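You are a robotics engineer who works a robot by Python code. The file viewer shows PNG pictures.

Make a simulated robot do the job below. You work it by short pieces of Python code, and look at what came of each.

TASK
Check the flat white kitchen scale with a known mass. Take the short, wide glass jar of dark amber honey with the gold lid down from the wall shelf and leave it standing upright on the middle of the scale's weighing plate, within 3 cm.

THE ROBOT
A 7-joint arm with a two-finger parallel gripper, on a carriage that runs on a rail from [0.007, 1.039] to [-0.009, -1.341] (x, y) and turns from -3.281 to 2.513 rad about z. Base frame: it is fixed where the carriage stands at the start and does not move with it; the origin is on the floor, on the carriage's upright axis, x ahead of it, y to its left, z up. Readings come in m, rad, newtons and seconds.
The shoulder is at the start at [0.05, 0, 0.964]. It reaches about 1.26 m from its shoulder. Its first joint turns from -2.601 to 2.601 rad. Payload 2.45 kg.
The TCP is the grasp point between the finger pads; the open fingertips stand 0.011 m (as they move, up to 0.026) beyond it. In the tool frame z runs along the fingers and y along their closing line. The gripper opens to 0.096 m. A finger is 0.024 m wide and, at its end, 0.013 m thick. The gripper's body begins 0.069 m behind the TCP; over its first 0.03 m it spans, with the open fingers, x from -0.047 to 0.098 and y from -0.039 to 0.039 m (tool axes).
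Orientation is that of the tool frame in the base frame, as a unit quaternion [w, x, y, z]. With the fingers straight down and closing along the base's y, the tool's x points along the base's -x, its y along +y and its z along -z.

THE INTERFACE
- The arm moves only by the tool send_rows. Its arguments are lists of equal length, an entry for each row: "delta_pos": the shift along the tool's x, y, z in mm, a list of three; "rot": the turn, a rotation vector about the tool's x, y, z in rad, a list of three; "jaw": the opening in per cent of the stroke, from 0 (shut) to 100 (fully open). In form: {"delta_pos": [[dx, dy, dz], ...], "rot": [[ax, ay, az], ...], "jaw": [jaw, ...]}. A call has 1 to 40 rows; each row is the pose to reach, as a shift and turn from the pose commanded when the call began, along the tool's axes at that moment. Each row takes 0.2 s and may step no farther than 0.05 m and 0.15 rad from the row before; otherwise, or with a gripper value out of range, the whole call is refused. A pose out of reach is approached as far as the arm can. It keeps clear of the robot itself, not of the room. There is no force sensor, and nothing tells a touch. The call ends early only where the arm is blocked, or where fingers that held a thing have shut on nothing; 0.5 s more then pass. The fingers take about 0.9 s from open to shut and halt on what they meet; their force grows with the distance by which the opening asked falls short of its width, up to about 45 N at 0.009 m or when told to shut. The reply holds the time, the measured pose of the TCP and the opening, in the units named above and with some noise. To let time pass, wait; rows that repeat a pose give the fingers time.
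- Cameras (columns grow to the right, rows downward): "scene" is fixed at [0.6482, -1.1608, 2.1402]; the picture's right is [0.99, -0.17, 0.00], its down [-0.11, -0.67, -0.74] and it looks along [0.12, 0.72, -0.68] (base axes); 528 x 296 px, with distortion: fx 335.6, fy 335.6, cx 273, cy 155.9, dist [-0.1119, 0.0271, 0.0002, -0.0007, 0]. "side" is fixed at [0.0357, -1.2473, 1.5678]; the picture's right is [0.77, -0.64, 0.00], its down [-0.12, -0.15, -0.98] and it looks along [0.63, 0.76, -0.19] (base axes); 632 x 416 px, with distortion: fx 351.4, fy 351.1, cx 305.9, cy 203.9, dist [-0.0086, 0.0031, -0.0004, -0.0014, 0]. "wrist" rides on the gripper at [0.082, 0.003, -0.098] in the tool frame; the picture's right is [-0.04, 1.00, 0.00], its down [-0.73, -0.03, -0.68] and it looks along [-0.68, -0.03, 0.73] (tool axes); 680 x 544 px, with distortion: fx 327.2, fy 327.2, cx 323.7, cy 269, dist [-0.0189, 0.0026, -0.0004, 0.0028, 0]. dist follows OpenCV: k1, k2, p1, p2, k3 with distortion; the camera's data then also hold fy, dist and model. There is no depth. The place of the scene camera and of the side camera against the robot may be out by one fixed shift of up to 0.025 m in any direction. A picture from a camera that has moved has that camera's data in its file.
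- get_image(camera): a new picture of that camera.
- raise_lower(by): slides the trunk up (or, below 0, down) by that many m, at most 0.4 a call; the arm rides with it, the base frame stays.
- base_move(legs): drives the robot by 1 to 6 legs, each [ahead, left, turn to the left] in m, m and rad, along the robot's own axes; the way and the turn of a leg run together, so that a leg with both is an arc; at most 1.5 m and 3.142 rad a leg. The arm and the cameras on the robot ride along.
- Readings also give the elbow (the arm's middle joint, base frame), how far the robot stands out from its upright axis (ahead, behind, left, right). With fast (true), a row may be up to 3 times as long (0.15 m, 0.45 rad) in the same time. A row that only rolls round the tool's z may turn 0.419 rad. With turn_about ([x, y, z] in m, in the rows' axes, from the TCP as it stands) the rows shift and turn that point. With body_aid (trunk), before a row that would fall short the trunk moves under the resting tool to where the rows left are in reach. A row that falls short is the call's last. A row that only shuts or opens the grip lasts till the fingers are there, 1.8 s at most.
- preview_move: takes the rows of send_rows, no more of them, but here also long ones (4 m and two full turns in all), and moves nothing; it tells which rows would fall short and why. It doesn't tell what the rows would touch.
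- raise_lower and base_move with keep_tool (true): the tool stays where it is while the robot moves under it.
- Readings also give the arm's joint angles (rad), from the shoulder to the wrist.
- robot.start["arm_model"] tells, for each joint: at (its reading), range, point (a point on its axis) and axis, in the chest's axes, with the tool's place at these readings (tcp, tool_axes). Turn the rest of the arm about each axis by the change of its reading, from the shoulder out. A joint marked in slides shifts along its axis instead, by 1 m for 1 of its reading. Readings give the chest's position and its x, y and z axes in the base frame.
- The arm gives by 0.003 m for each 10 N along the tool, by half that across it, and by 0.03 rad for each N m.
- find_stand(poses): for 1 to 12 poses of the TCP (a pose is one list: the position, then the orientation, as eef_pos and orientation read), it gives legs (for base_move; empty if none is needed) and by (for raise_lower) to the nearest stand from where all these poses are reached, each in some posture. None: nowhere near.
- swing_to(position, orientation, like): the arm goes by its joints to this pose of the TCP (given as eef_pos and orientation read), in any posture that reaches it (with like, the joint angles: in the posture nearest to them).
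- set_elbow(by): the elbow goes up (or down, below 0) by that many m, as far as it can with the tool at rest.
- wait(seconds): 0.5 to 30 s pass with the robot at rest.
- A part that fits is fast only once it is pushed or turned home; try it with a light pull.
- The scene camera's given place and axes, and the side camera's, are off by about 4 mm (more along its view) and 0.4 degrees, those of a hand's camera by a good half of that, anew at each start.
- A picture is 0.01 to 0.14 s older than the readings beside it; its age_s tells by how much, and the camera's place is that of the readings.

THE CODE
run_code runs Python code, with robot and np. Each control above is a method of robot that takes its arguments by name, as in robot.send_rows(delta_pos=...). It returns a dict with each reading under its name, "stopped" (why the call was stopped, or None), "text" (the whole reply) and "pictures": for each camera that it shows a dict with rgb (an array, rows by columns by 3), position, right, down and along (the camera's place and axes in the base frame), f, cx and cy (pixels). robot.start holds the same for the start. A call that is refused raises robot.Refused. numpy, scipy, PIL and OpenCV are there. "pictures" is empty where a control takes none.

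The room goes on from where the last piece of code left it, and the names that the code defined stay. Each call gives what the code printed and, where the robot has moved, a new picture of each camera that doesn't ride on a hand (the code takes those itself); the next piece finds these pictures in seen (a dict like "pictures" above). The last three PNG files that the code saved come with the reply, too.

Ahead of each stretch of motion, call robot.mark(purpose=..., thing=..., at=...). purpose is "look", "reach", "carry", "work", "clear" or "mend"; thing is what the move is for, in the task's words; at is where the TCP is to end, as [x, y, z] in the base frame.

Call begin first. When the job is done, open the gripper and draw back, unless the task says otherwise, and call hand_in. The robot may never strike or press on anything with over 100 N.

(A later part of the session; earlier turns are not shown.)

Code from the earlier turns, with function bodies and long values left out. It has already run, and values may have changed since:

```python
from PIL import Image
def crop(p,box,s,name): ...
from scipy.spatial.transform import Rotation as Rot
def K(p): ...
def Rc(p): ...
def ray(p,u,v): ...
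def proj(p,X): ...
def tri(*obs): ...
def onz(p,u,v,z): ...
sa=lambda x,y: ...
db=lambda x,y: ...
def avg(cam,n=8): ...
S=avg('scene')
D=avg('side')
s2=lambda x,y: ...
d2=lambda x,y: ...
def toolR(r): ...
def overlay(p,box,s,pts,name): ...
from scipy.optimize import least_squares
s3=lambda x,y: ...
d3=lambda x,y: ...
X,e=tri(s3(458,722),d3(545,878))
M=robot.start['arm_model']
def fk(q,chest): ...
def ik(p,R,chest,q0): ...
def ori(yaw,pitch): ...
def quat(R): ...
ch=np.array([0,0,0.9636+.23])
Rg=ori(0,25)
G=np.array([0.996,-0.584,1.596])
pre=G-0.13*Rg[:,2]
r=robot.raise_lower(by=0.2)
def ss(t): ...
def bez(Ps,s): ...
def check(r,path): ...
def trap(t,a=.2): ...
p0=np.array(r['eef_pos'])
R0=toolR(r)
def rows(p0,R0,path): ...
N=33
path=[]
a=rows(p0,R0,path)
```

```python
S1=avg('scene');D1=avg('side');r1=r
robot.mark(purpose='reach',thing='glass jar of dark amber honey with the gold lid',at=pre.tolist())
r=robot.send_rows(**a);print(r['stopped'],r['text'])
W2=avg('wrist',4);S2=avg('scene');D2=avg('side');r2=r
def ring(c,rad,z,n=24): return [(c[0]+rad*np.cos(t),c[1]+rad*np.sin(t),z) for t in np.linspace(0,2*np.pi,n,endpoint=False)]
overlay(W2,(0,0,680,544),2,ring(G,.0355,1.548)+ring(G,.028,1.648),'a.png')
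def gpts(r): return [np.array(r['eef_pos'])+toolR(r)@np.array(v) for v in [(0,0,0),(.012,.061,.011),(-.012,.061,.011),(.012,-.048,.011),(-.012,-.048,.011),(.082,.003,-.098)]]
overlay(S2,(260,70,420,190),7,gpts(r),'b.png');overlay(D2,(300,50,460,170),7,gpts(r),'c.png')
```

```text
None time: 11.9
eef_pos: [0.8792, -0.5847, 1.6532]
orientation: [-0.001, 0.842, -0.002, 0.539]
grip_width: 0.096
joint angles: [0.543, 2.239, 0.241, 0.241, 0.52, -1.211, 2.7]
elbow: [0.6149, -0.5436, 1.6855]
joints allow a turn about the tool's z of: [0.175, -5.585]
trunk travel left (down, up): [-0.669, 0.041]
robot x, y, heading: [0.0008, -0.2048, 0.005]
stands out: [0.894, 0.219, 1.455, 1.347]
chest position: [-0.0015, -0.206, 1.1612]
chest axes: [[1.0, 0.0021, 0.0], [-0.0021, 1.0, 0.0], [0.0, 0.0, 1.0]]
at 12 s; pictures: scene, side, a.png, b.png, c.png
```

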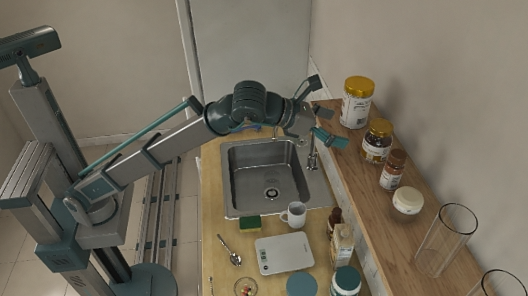

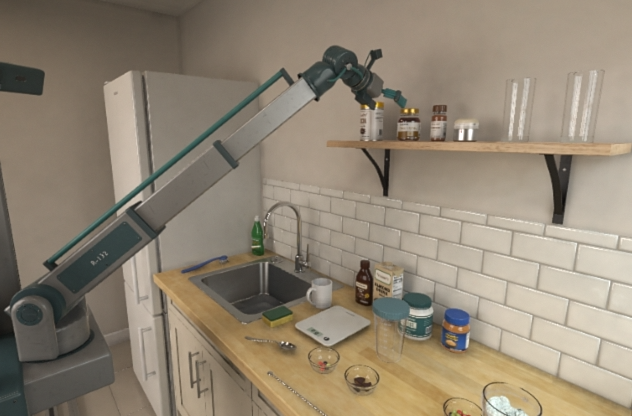

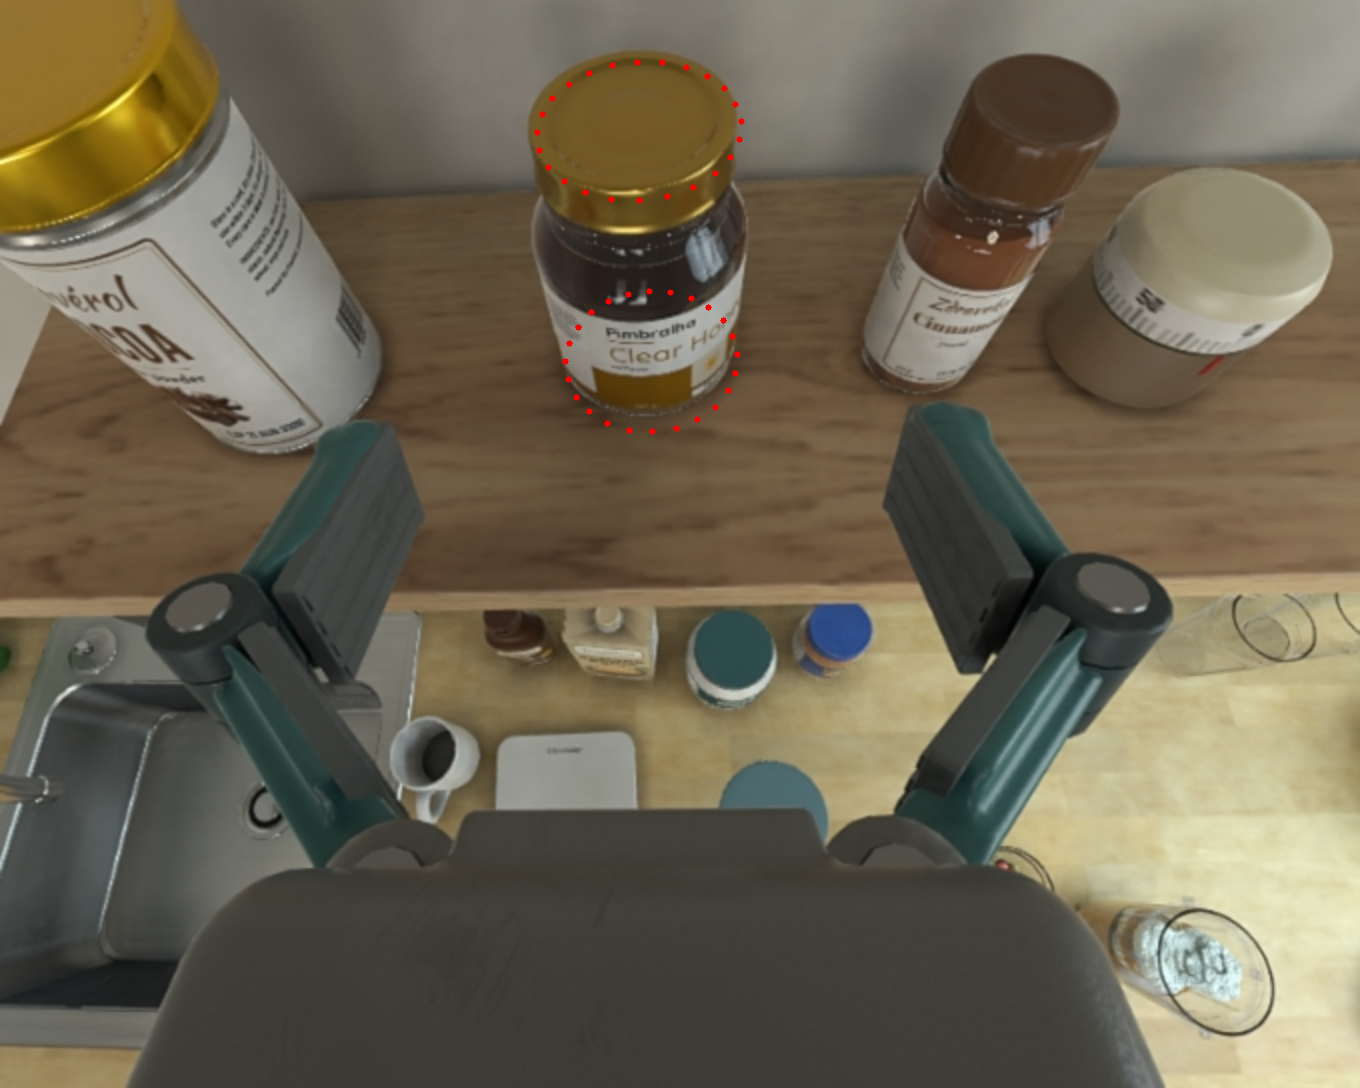

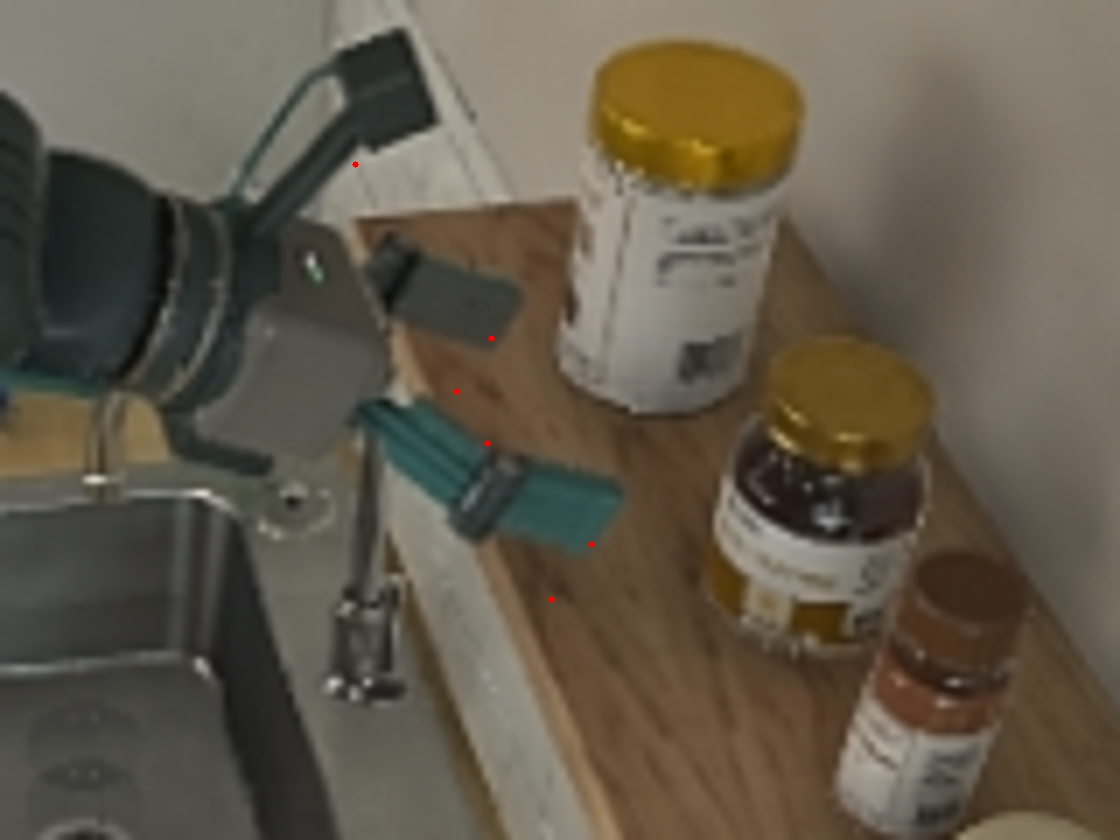

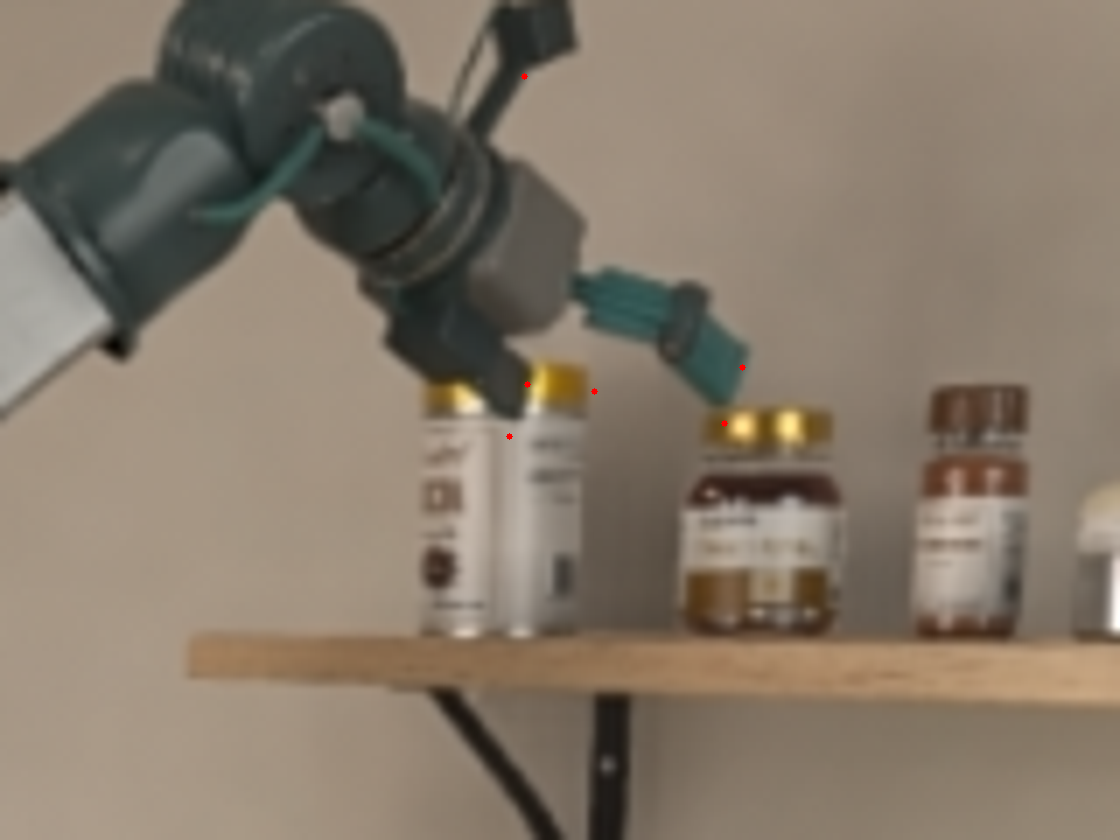

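```python
s4=lambda x,y:(S2,260+(x+.5)/7-.5,70+(y+.5)/7-.5)
d4=lambda x,y:(D2,300+(x+.5)/7-.5,50+(y+.5)/7-.5)
g=gpts(r)
for i,(a_,b_) in {1:((622,490),(750,347)),2:((583,551),(730,405)),4:((492,347),(518,420))}.items():
    X,e=tri(s4(*a_),d4(*b_));print(X,e,(X-g[i]).round(4))
print(tri(s4(851,387),d4(768,408)))
w2=lambda x,y:(W2,(x+.5)/2-.5,(y+.5)/2-.5)
for z in (1.636,1.64,1.644,1.648):
    q=np.array([onz(*w2(*c),z) for c in [(531,128),(738,118),(636,52),(634,193)]]);print(z,q.mean(0),q[0,1]-q[1,1],q[2,0]-q[3,0], onz(*w2(645,414),z-.1),onz(*w2(650,590),z-.1),onz(*w2(780,178),z-.1))
print([onz(*sa(*c),1.552) for c in [(330,167),(500,570),(650,940),(700,380),(830,560)]])
print([onz(*w2(*c),.927) for c in [(564,750),(497,735),(634,730)]])
```

```text
[ 0.9074 -0.6371  1.6698] [np.float64(0.0026), np.float64(0.0026)] [0.0133 0.0087 0.0105]
[ 0.8975 -0.6368  1.6463] [np.float64(0.0018), np.float64(0.0018)] [0.0135 0.0089 0.0088]
[ 0.9006 -0.526   1.6463] [np.float64(0.0013), np.float64(0.0013)] [0.0163 0.0107 0.0084]
(array([ 1.0133, -0.5767,  1.6536]), [np.float64(0.0005), np.float64(0.0005)])
1.636 [ 1.015725 -0.58245   1.636   ] 0.06270000000000009 0.06359999999999999 [ 0.9765 -0.5808  1.536 ] [ 0.8992 -0.5814  1.536 ] [ 1.1113 -0.6499  1.536 ]
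1.64 [ 1.009975 -0.5826    1.64    ] 0.060799999999999965 0.06170000000000009 [ 0.9739 -0.5809  1.54  ] [ 0.8979 -0.5815  1.54  ] [ 1.1064 -0.6489  1.54  ]
1.644 [ 1.00425  -0.582825  1.644   ] 0.05889999999999995 0.05979999999999985 [ 0.9713 -0.5811  1.544 ] [ 0.8966 -0.5817  1.544 ] [ 1.1015 -0.6478  1.544 ]
1.648 [ 0.99845 -0.583    1.648  ] 0.05699999999999994 0.05789999999999995 [ 0.9686 -0.5812  1.548 ] [ 0.8953 -0.5818  1.548 ] [ 1.0965 -0.6468  1.548 ]
[array([ 0.9206, -0.3028,  1.552 ]), array([ 0.9123, -0.7158,  1.552 ]), array([ 0.9075, -0.9374,  1.552 ]), array([ 1.0998, -0.586 ,  1.552 ]), array([ 1.1068, -0.7444,  1.552 ])]
[array([ 0.8915, -0.452 ,  0.927 ]), array([ 0.911 , -0.3667,  0.927 ]), array([ 0.9137, -0.5392,  0.927 ])]
at 12 s; pictures: none, as the robot has not moved
```

```python
G=np.array([1.002,-0.583,1.591])
robot.mark(purpose='reach',thing='glass jar of dark amber honey with the gold lid',at=G.tolist())
p0=np.array(r['eef_pos']);R0=toolR(r)
path=[(p0+(G-p0)*ss(i/9),Rg,100) for i in range(1,10)]+[(G,Rg,55)]
r=robot.send_rows(**rows(p0,R0,path));print(r['stopped'],r['text'])
W3=avg('wrist',4);S3=avg('scene');D3=avg('side');r3=r
crop(W3,(0,0,680,544),2,'a.png');crop(S3,(290,70,450,190),7,'b.png');crop(D3,(330,60,490,180),7,'c.png')
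```

```text
None time: 15.2
eef_pos: [1.001, -0.5816, 1.5913]
orientation: [-0.003, 0.844, 0.003, 0.536]
grip_width: 0.0689
joint angles: [0.466, 2.122, 0.267, 0.267, 0.483, -1.089, 2.691]
elbow: [0.7304, -0.5473, 1.6297]
joints allow a turn about the tool's z of: [0.175, -5.585]
trunk travel left (down, up): [-0.669, 0.041]
robot x, y, heading: [0.0008, -0.2048, 0.005]
stands out: [1.026, 0.219, 1.455, 1.347]
chest position: [-0.0015, -0.2059, 1.1612]
chest axes: [[1.0, 0.0022, 0.0], [-0.0022, 1.0, -0.0001], [0.0, 0.0001, 1.0]]
at 15 s; pictures: scene, side, a.png, b.png, c.png
```

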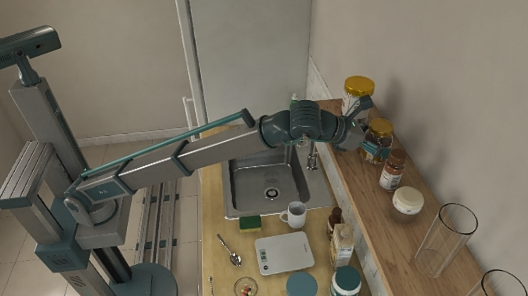

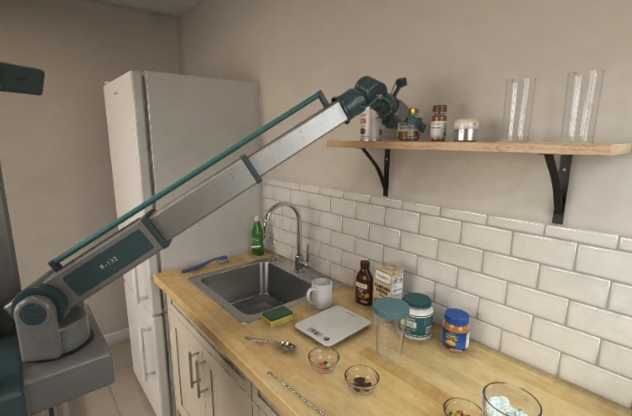

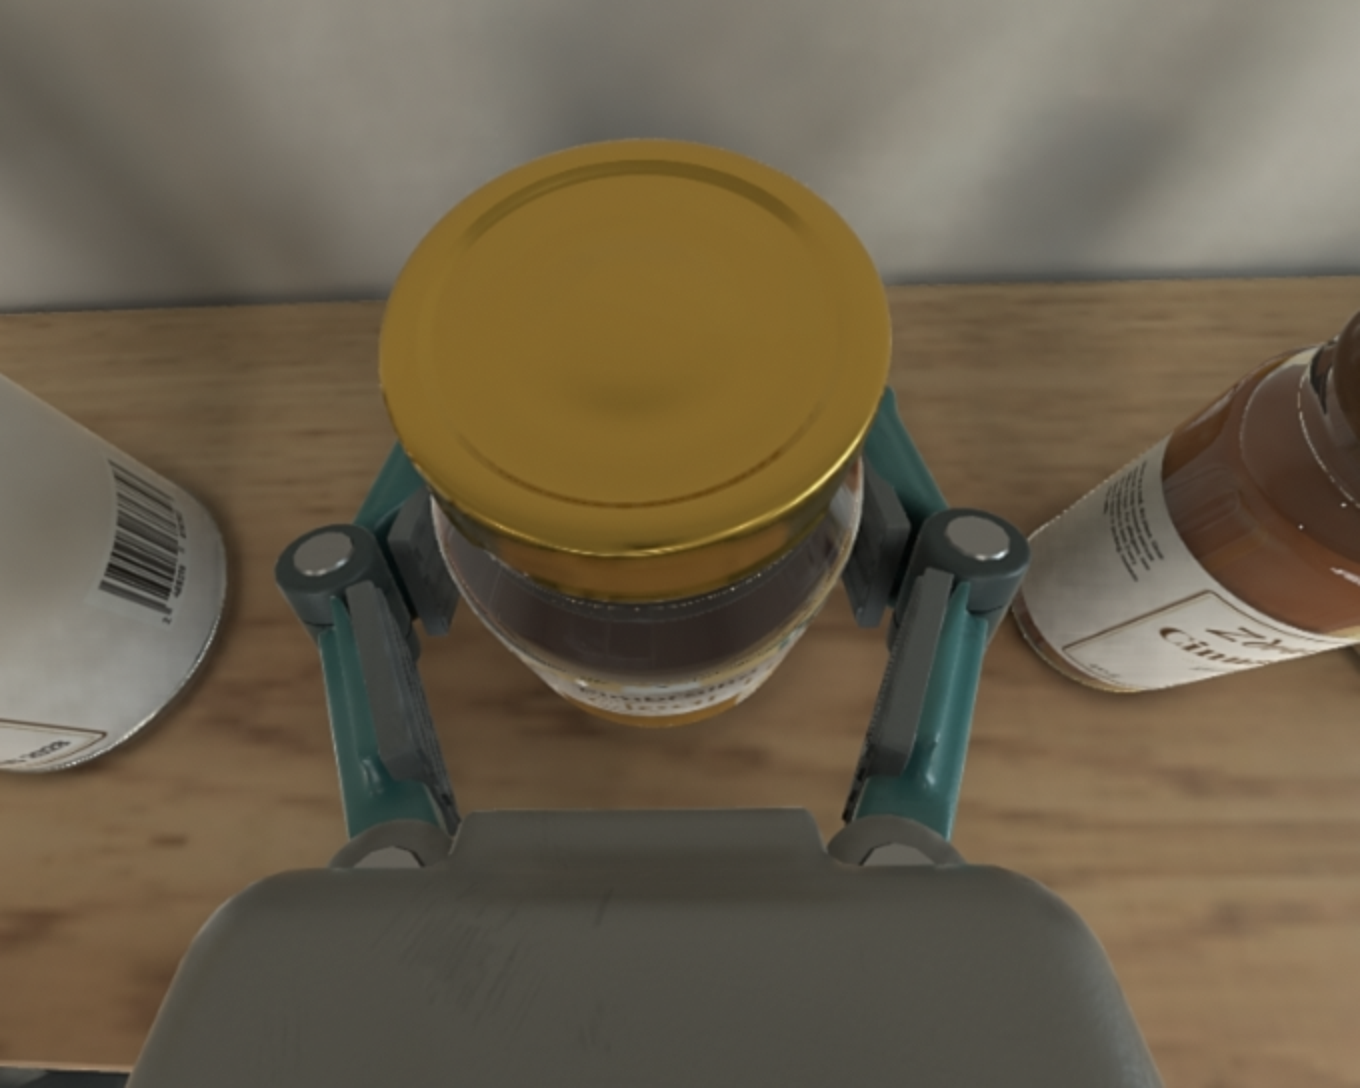

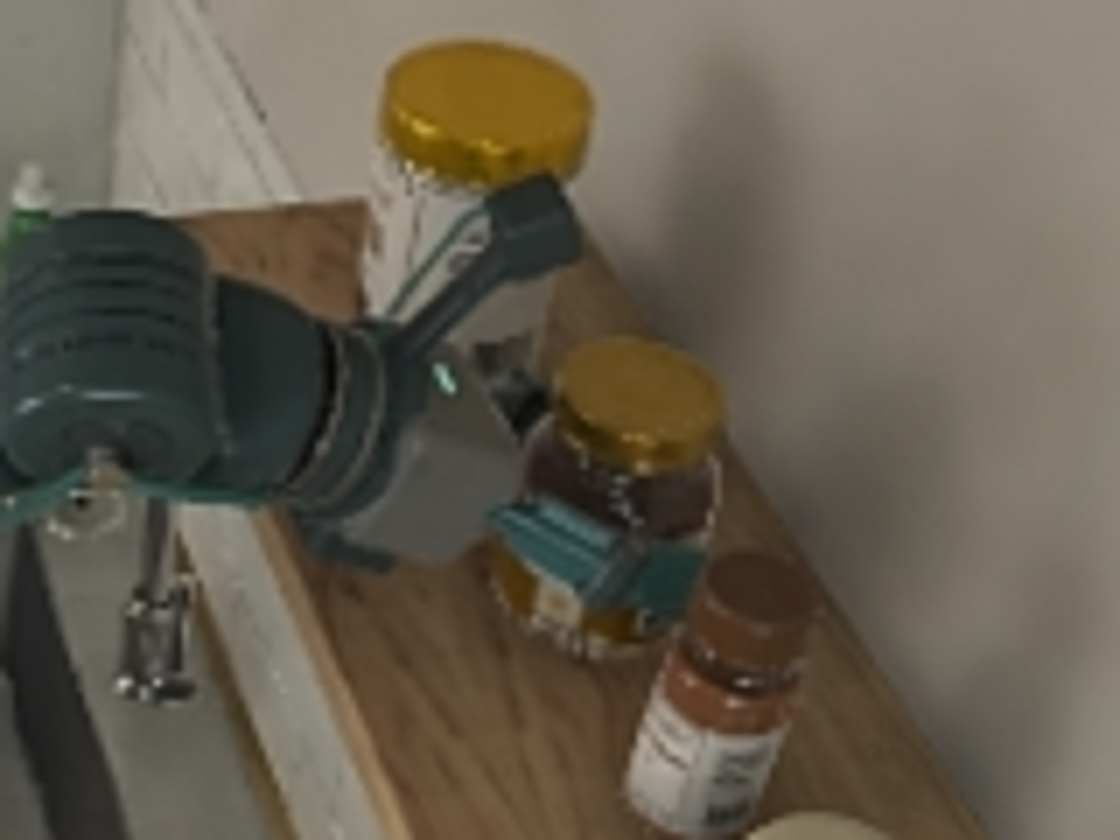

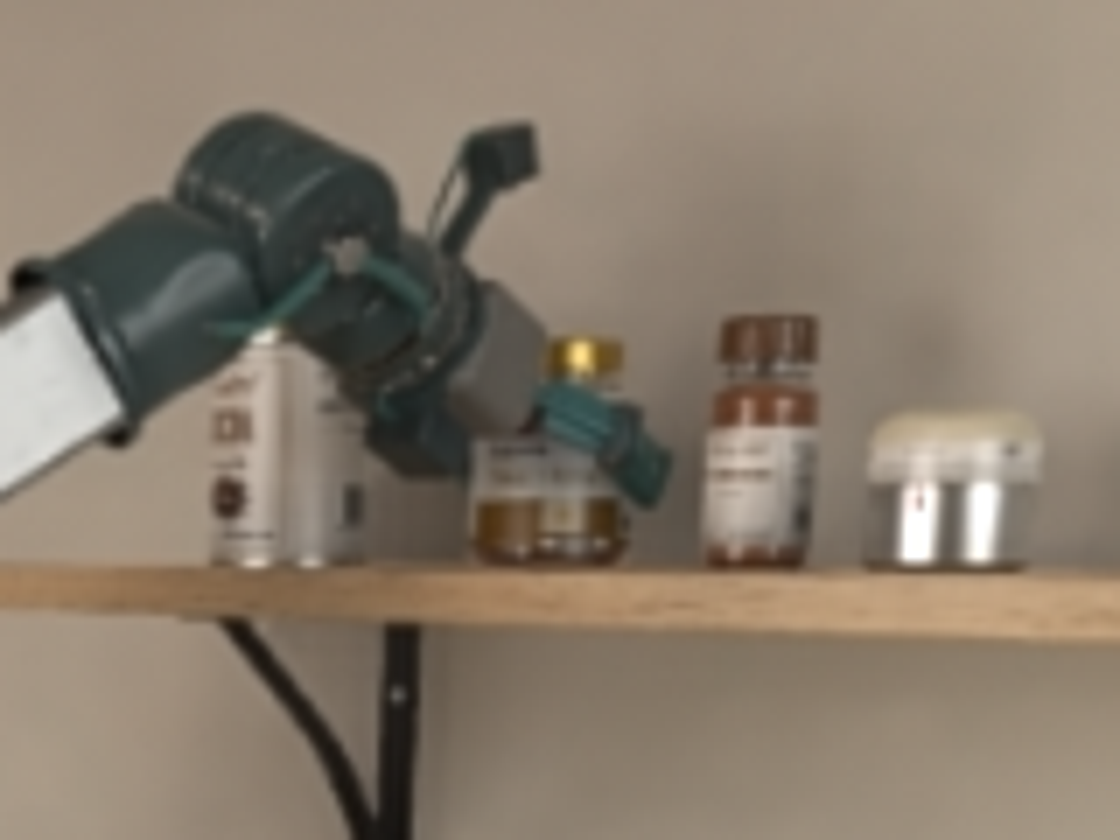

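```python
from scipy.interpolate import PchipInterpolator
T=np.array([0.809,-0.456,0.974])
p0=np.array(r['eef_pos']);R0=toolR(r);Rh=R0.copy()
wp=np.array([p0,p0+[-.004,0,.018],[.96,-.581,1.628],[.90,-.577,1.632],[.83,-.56,1.615],[.788,-.53,1.53],[.79,-.48,1.3],[T[0],T[1],1.1],[T[0],T[1],1.002]])
s=np.r_[0,np.cumsum(np.linalg.norm(np.diff(wp,axis=0),axis=1))];f=PchipInterpolator(s,wp)
N=32;path=[(f(s[-1]*trap(i/N,.3)),Rh,55) for i in range(1,N+1)]
a=rows(p0,R0,path);pv=robot.preview_move(**a)['text'];print(pv)
if 'every row' in pv:
    robot.mark(purpose='carry',thing='glass jar of dark amber honey with the gold lid',at=T.tolist())
    r=robot.send_rows(**a);print(r['stopped'],r['text'])
    W4=avg('wrist',4);S4=avg('scene');D4=avg('side');r4=r
    crop(W4,(0,0,680,544),2,'a.png');crop(S4,(240,190,370,296),8,'b.png');crop(D4,(280,260,390,360),10,'c.png')
else: check(r,path)
```

```text
every row is in reach
stopped in row 10: the held thing left the tool; the commanded pose is now the measured one time: 17.6
eef_pos: [0.8591, -0.5684, 1.6239]
orientation: [-0.002, 0.844, 0.002, 0.536]
grip_width: 0.0522
joint angles: [0.539, 2.231, 0.222, 0.222, 0.524, -1.211, 2.691]
elbow: [0.593, -0.531, 1.6528]
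joints allow a turn about the tool's z of: [0.175, -5.585]
trunk travel left (down, up): [-0.667, 0.043]
robot x, y, heading: [0.0008, -0.2048, 0.005]
stands out: [0.887, 0.218, 1.455, 1.347]
chest position: [-0.0012, -0.206, 1.1612]
chest axes: [[1.0, 0.0022, -0.0003], [-0.0022, 1.0, 0.0], [0.0003, 0.0, 1.0]]
stopped in row 10: the held thing left the tool; the commanded pose is now the measured one
at 18 s; pictures: scene, side, a.png, b.png, c.png
```

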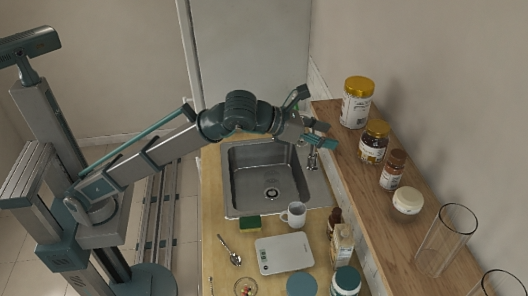

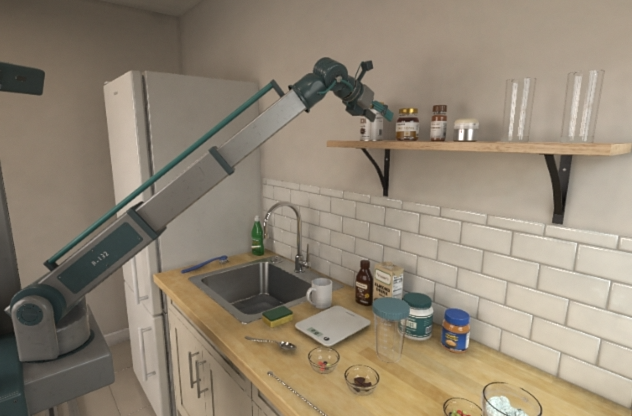

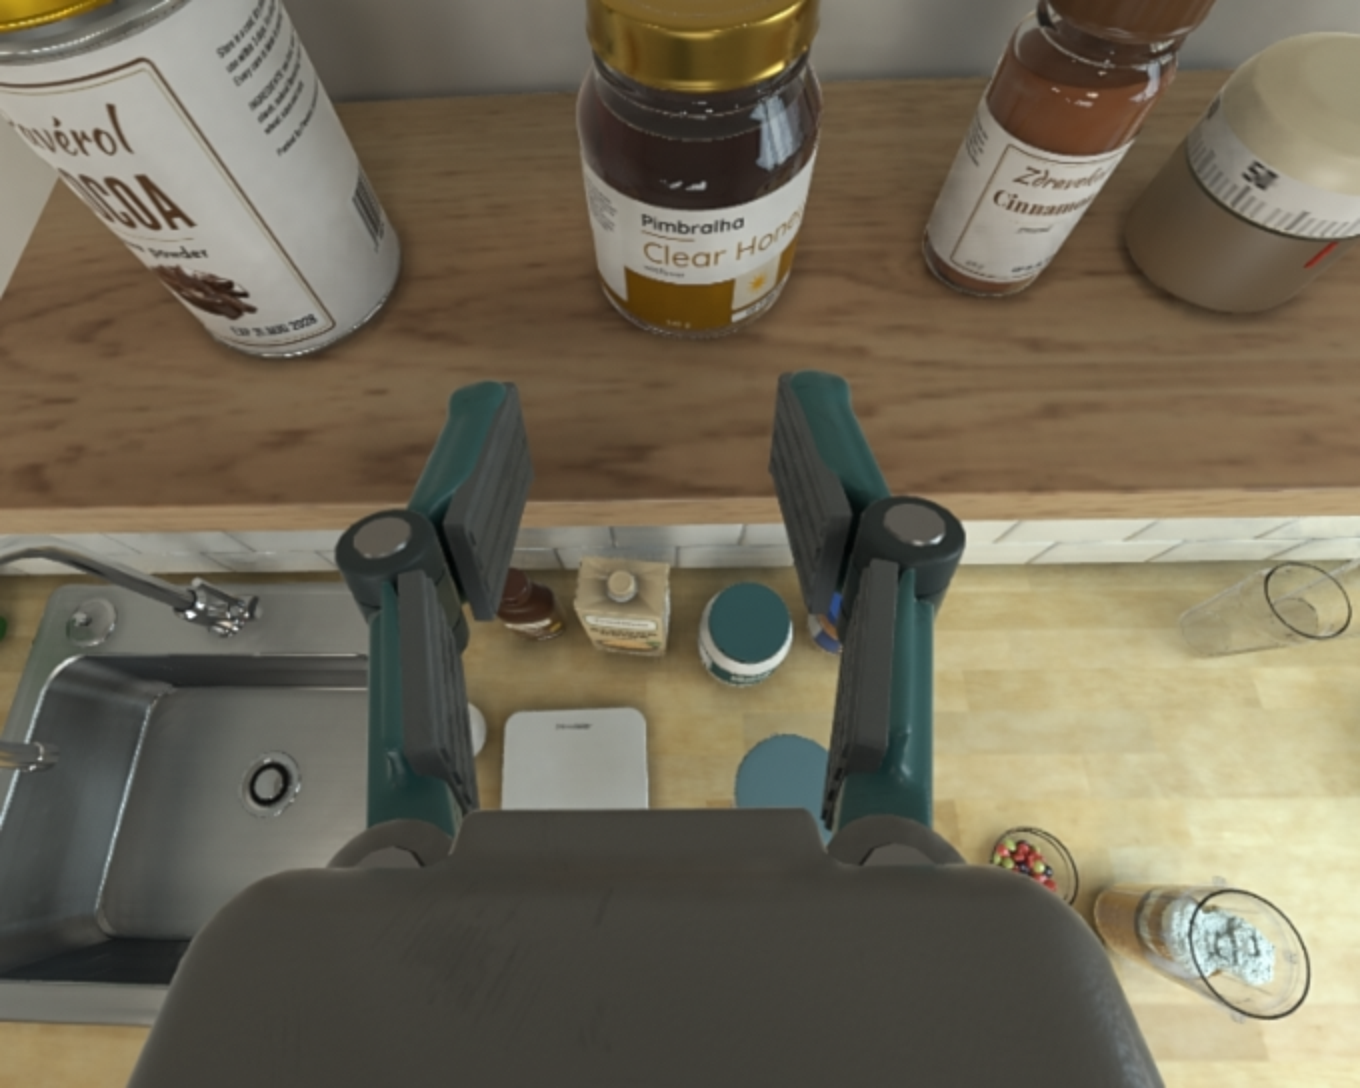

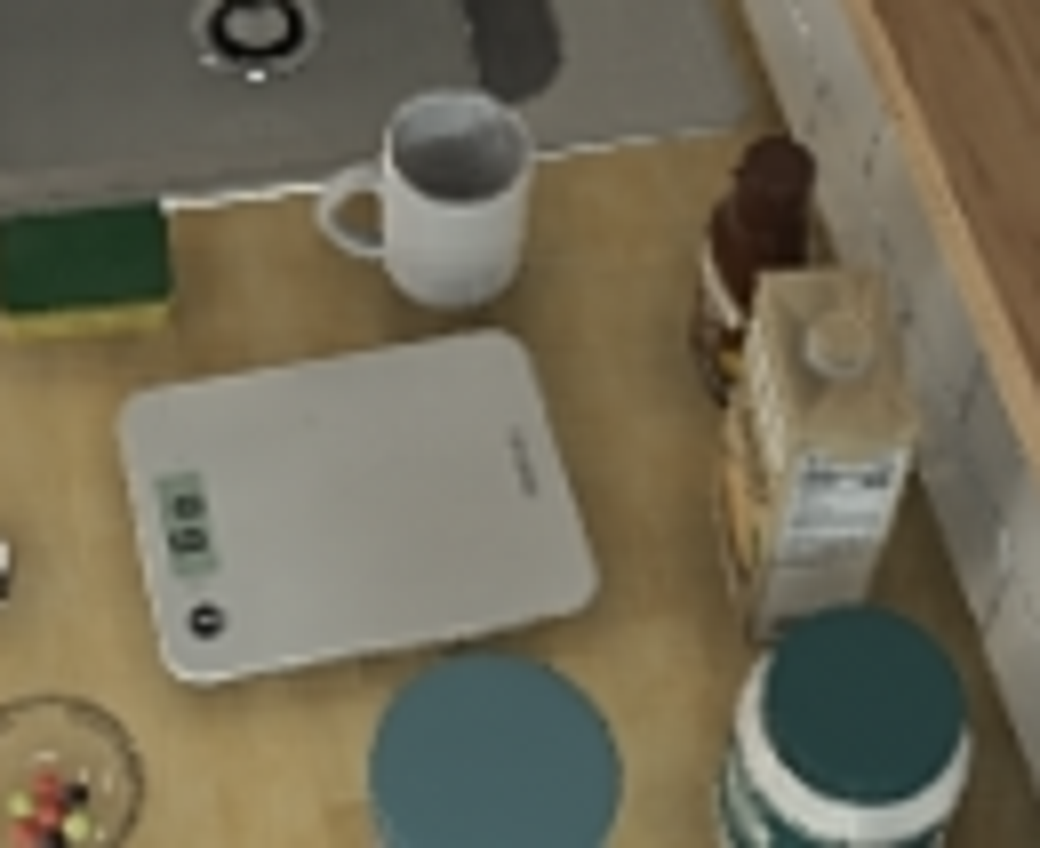

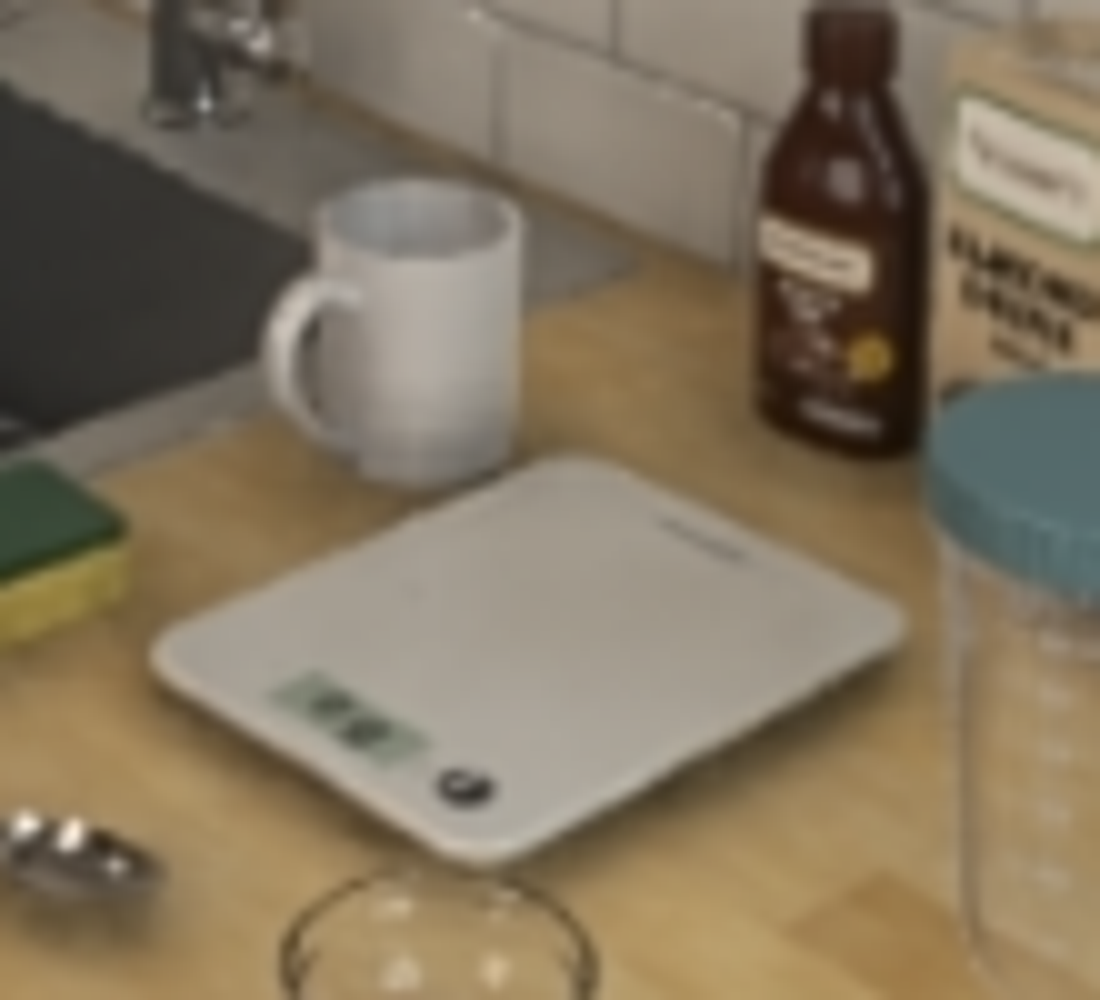

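```python
def wq(W): return lambda x,y:(W,(x+.5)/2-.5,(y+.5)/2-.5)
def intool(W,r,c,yv):
    o,d=ray(*wq(W)(*c));R=toolR(r);o=R.T@(o-np.array(r['eef_pos']));d=R.T@d;return (o+d*(yv-o[1])/d[1]).round(4)
print('pad L',[intool(W4,r4,c,-.0261) for c in [(515,385),(532,472),(462,550),(495,617)]])
print('pad R',[intool(W4,r4,c,.0261) for c in [(779,377),(770,465),(822,540),(812,610)]])
print('pad at grasp',[intool(W3,r3,c,.0345) for c in [(885,545),(860,622)]])
for z in (1.642,1.644,1.646,1.648):
    q=np.array([onz(*wq(W3)(*c),z) for c in [(380,365),(890,340),(640,138),(630,556),(450,208),(830,215),(450,495),(820,490)]])
    s=least_squares(lambda x:np.linalg.norm(q[:,:2]-x[:2],axis=1)-x[2],[1,-.58,.03]);print(z,s.x.round(4))
print('front bottom now',onz(*wq(W4)(692,338),1.546),'before',onz(*w2(645,414),1.546))
crop(S4,(290,70,450,190),7,'a.png');crop(D4,(330,60,490,180),7,'b.png');crop(W4,(260,0,440,190),6,'c.png')
```

```text
pad L [array([ 0.0142, -0.0261,  0.0214]), array([-0.0079, -0.0261,  0.0212]), array([ 0.0158, -0.0261, -0.0291]), array([-0.0047, -0.0261, -0.0246])]
pad R [array([0.0187, 0.0261, 0.0127]), array([-0.0016,  0.0261,  0.0123]), array([ 0.0166,  0.0261, -0.0301]), array([ 0.0033,  0.0261, -0.0318])]
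pad at grasp [array([ 0.0175,  0.0345, -0.0295]), array([-0.0007,  0.0345, -0.0284])]
1.642 [ 1.0046 -0.5815  0.0318]
1.644 [ 1.0029 -0.5816  0.0308]
1.646 [ 1.0012 -0.5817  0.0298]
1.648 [ 0.9995 -0.5818  0.0289]
front bottom now [ 0.9606 -0.5833  1.546 ] before [ 0.97   -0.5811  1.546 ]
at 18 s; pictures: a.png, b.png, c.png
```

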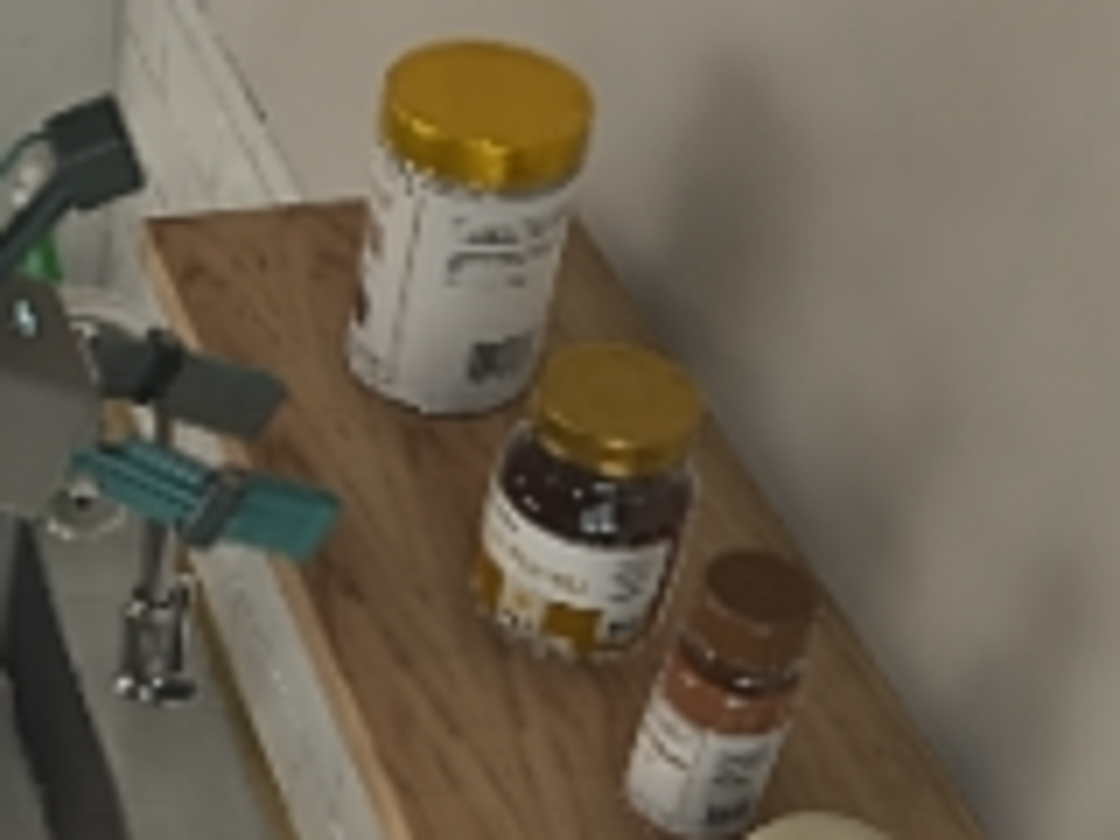

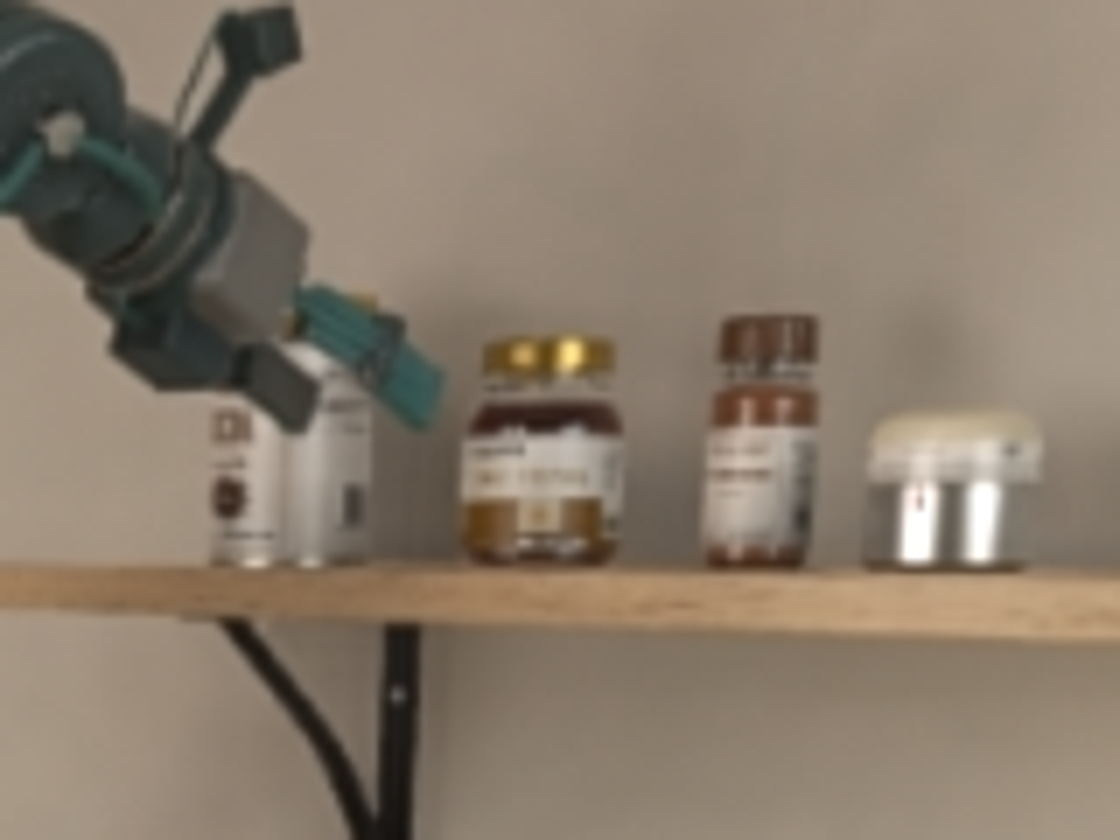

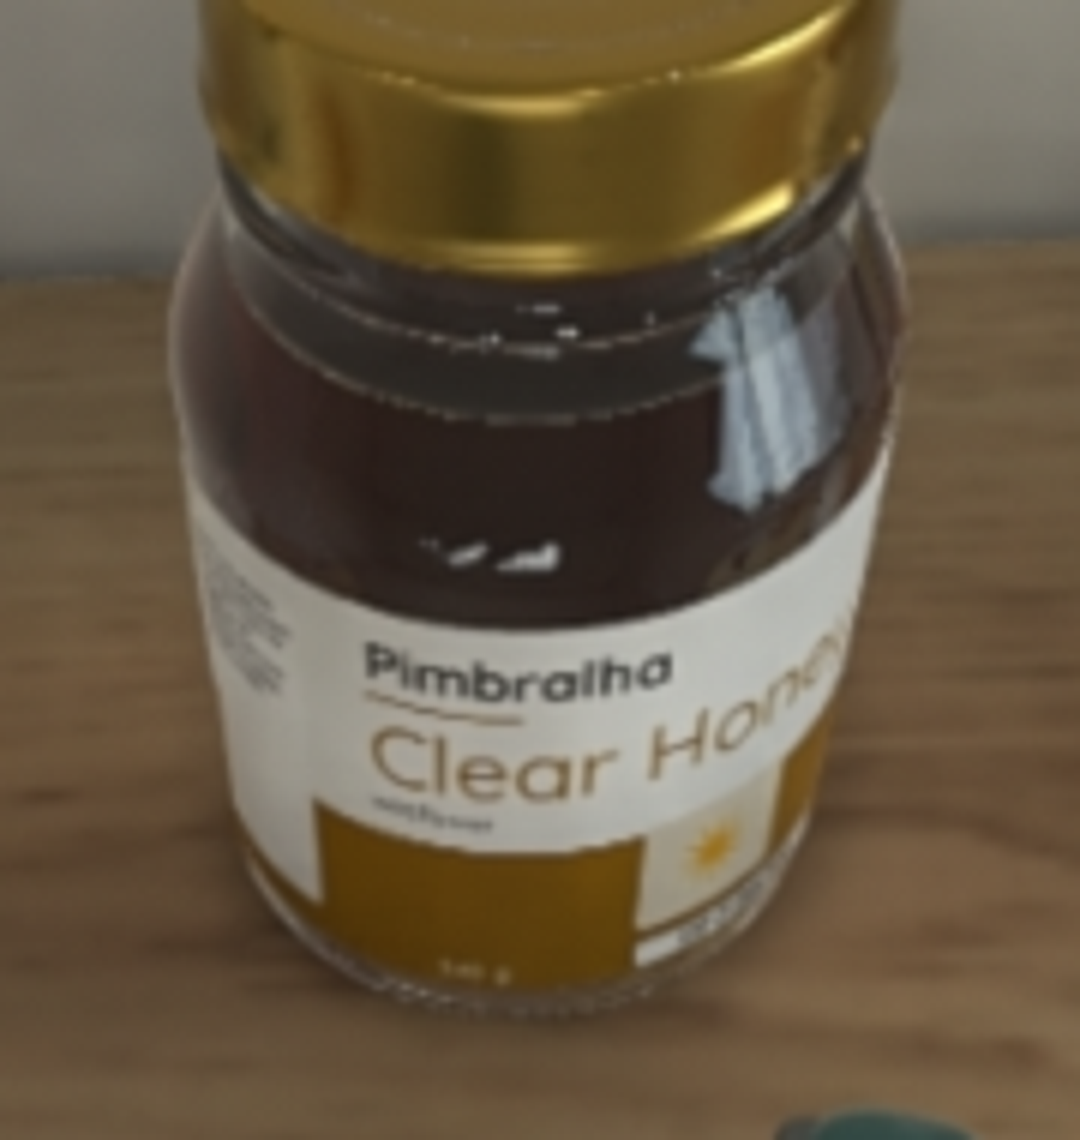

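```python
s5=lambda x,y:(S4,290+(x+.5)/7-.5,70+(y+.5)/7-.5)
d5=lambda x,y:(D4,330+(x+.5)/7-.5,60+(y+.5)/7-.5)
print(tri(s5(620,392),d5(550,338)))
G=np.array([0.998,-0.5828,1.586])
robot.mark(purpose='mend',thing='glass jar of dark amber honey with the gold lid',at=G.tolist())
p0=np.array(r['eef_pos']);R0=toolR(r)
path=[(bez([p0,[.89,G[1],1.62],G-.05*Rg[:,2],G],ss(i/12)),Rg,100) for i in range(1,13)]+[(G,Rg,0)]
r=robot.send_rows(**rows(p0,R0,path));print(r['stopped'],r['text'])
W5=avg('wrist',4);D5=avg('side');r5=r
if r['stopped'] is None and r['grip_width']>.06:
    p0=np.array(r['eef_pos']);R0=toolR(r)
    robot.mark(purpose='carry',thing='glass jar of dark amber honey with the gold lid',at=(p0+[0,0,.014]).tolist())
    r=robot.send_rows(**rows(p0,R0,[(p0+[0,0,.014*ss(i/4)],R0,0) for i in range(1,5)]));print(r['stopped'],r['text'])
W6=avg('wrist',4);D6=avg('side');r6=r
Image.fromarray(np.hstack([W5['rgb'],W6['rgb']])).save('a.png');crop(D5,(370,80,450,160),10,'b.png');crop(D6,(370,80,450,160),10,'c.png')
```

```text
(array([ 1.0051, -0.5779,  1.6533]), [np.float64(0.0007), np.float64(0.0007)])
None time: 21.5
eef_pos: [0.9969, -0.5827, 1.5859]
orientation: [-0.003, 0.844, 0.002, 0.536]
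grip_width: 0.0671
joint angles: [0.469, 2.121, 0.264, 0.264, 0.483, -1.089, 2.69]
elbow: [0.7248, -0.5419, 1.627]
joints allow a turn about the tool's z of: [0.175, -5.585]
trunk travel left (down, up): [-0.667, 0.043]
robot x, y, heading: [0.0008, -0.2048, 0.005]
stands out: [1.022, 0.218, 1.455, 1.347]
chest position: [-0.0016, -0.206, 1.1612]
chest axes: [[1.0, 0.0021, 0.0], [-0.0021, 1.0, 0.0], [0.0, 0.0, 1.0]]
None time: 23.3
eef_pos: [0.9971, -0.5831, 1.5992]
orientation: [-0.002, 0.844, 0.001, 0.536]
grip_width: 0.0671
joint angles: [0.469, 2.133, 0.267, 0.267, 0.482, -1.098, 2.697]
elbow: [0.7243, -0.5454, 1.6383]
joints allow a turn about the tool's z of: [0.175, -5.585]
trunk travel left (down, up): [-0.667, 0.043]
robot x, y, heading: [0.0008, -0.2048, 0.005]
stands out: [1.023, 0.219, 1.455, 1.347]
chest position: [-0.001, -0.2062, 1.1612]
chest axes: [[1.0, 0.0021, -0.0005], [-0.0021, 1.0, 0.0002], [0.0005, -0.0002, 1.0]]
at 23 s; pictures: scene, side, a.png, b.png, c.png
```

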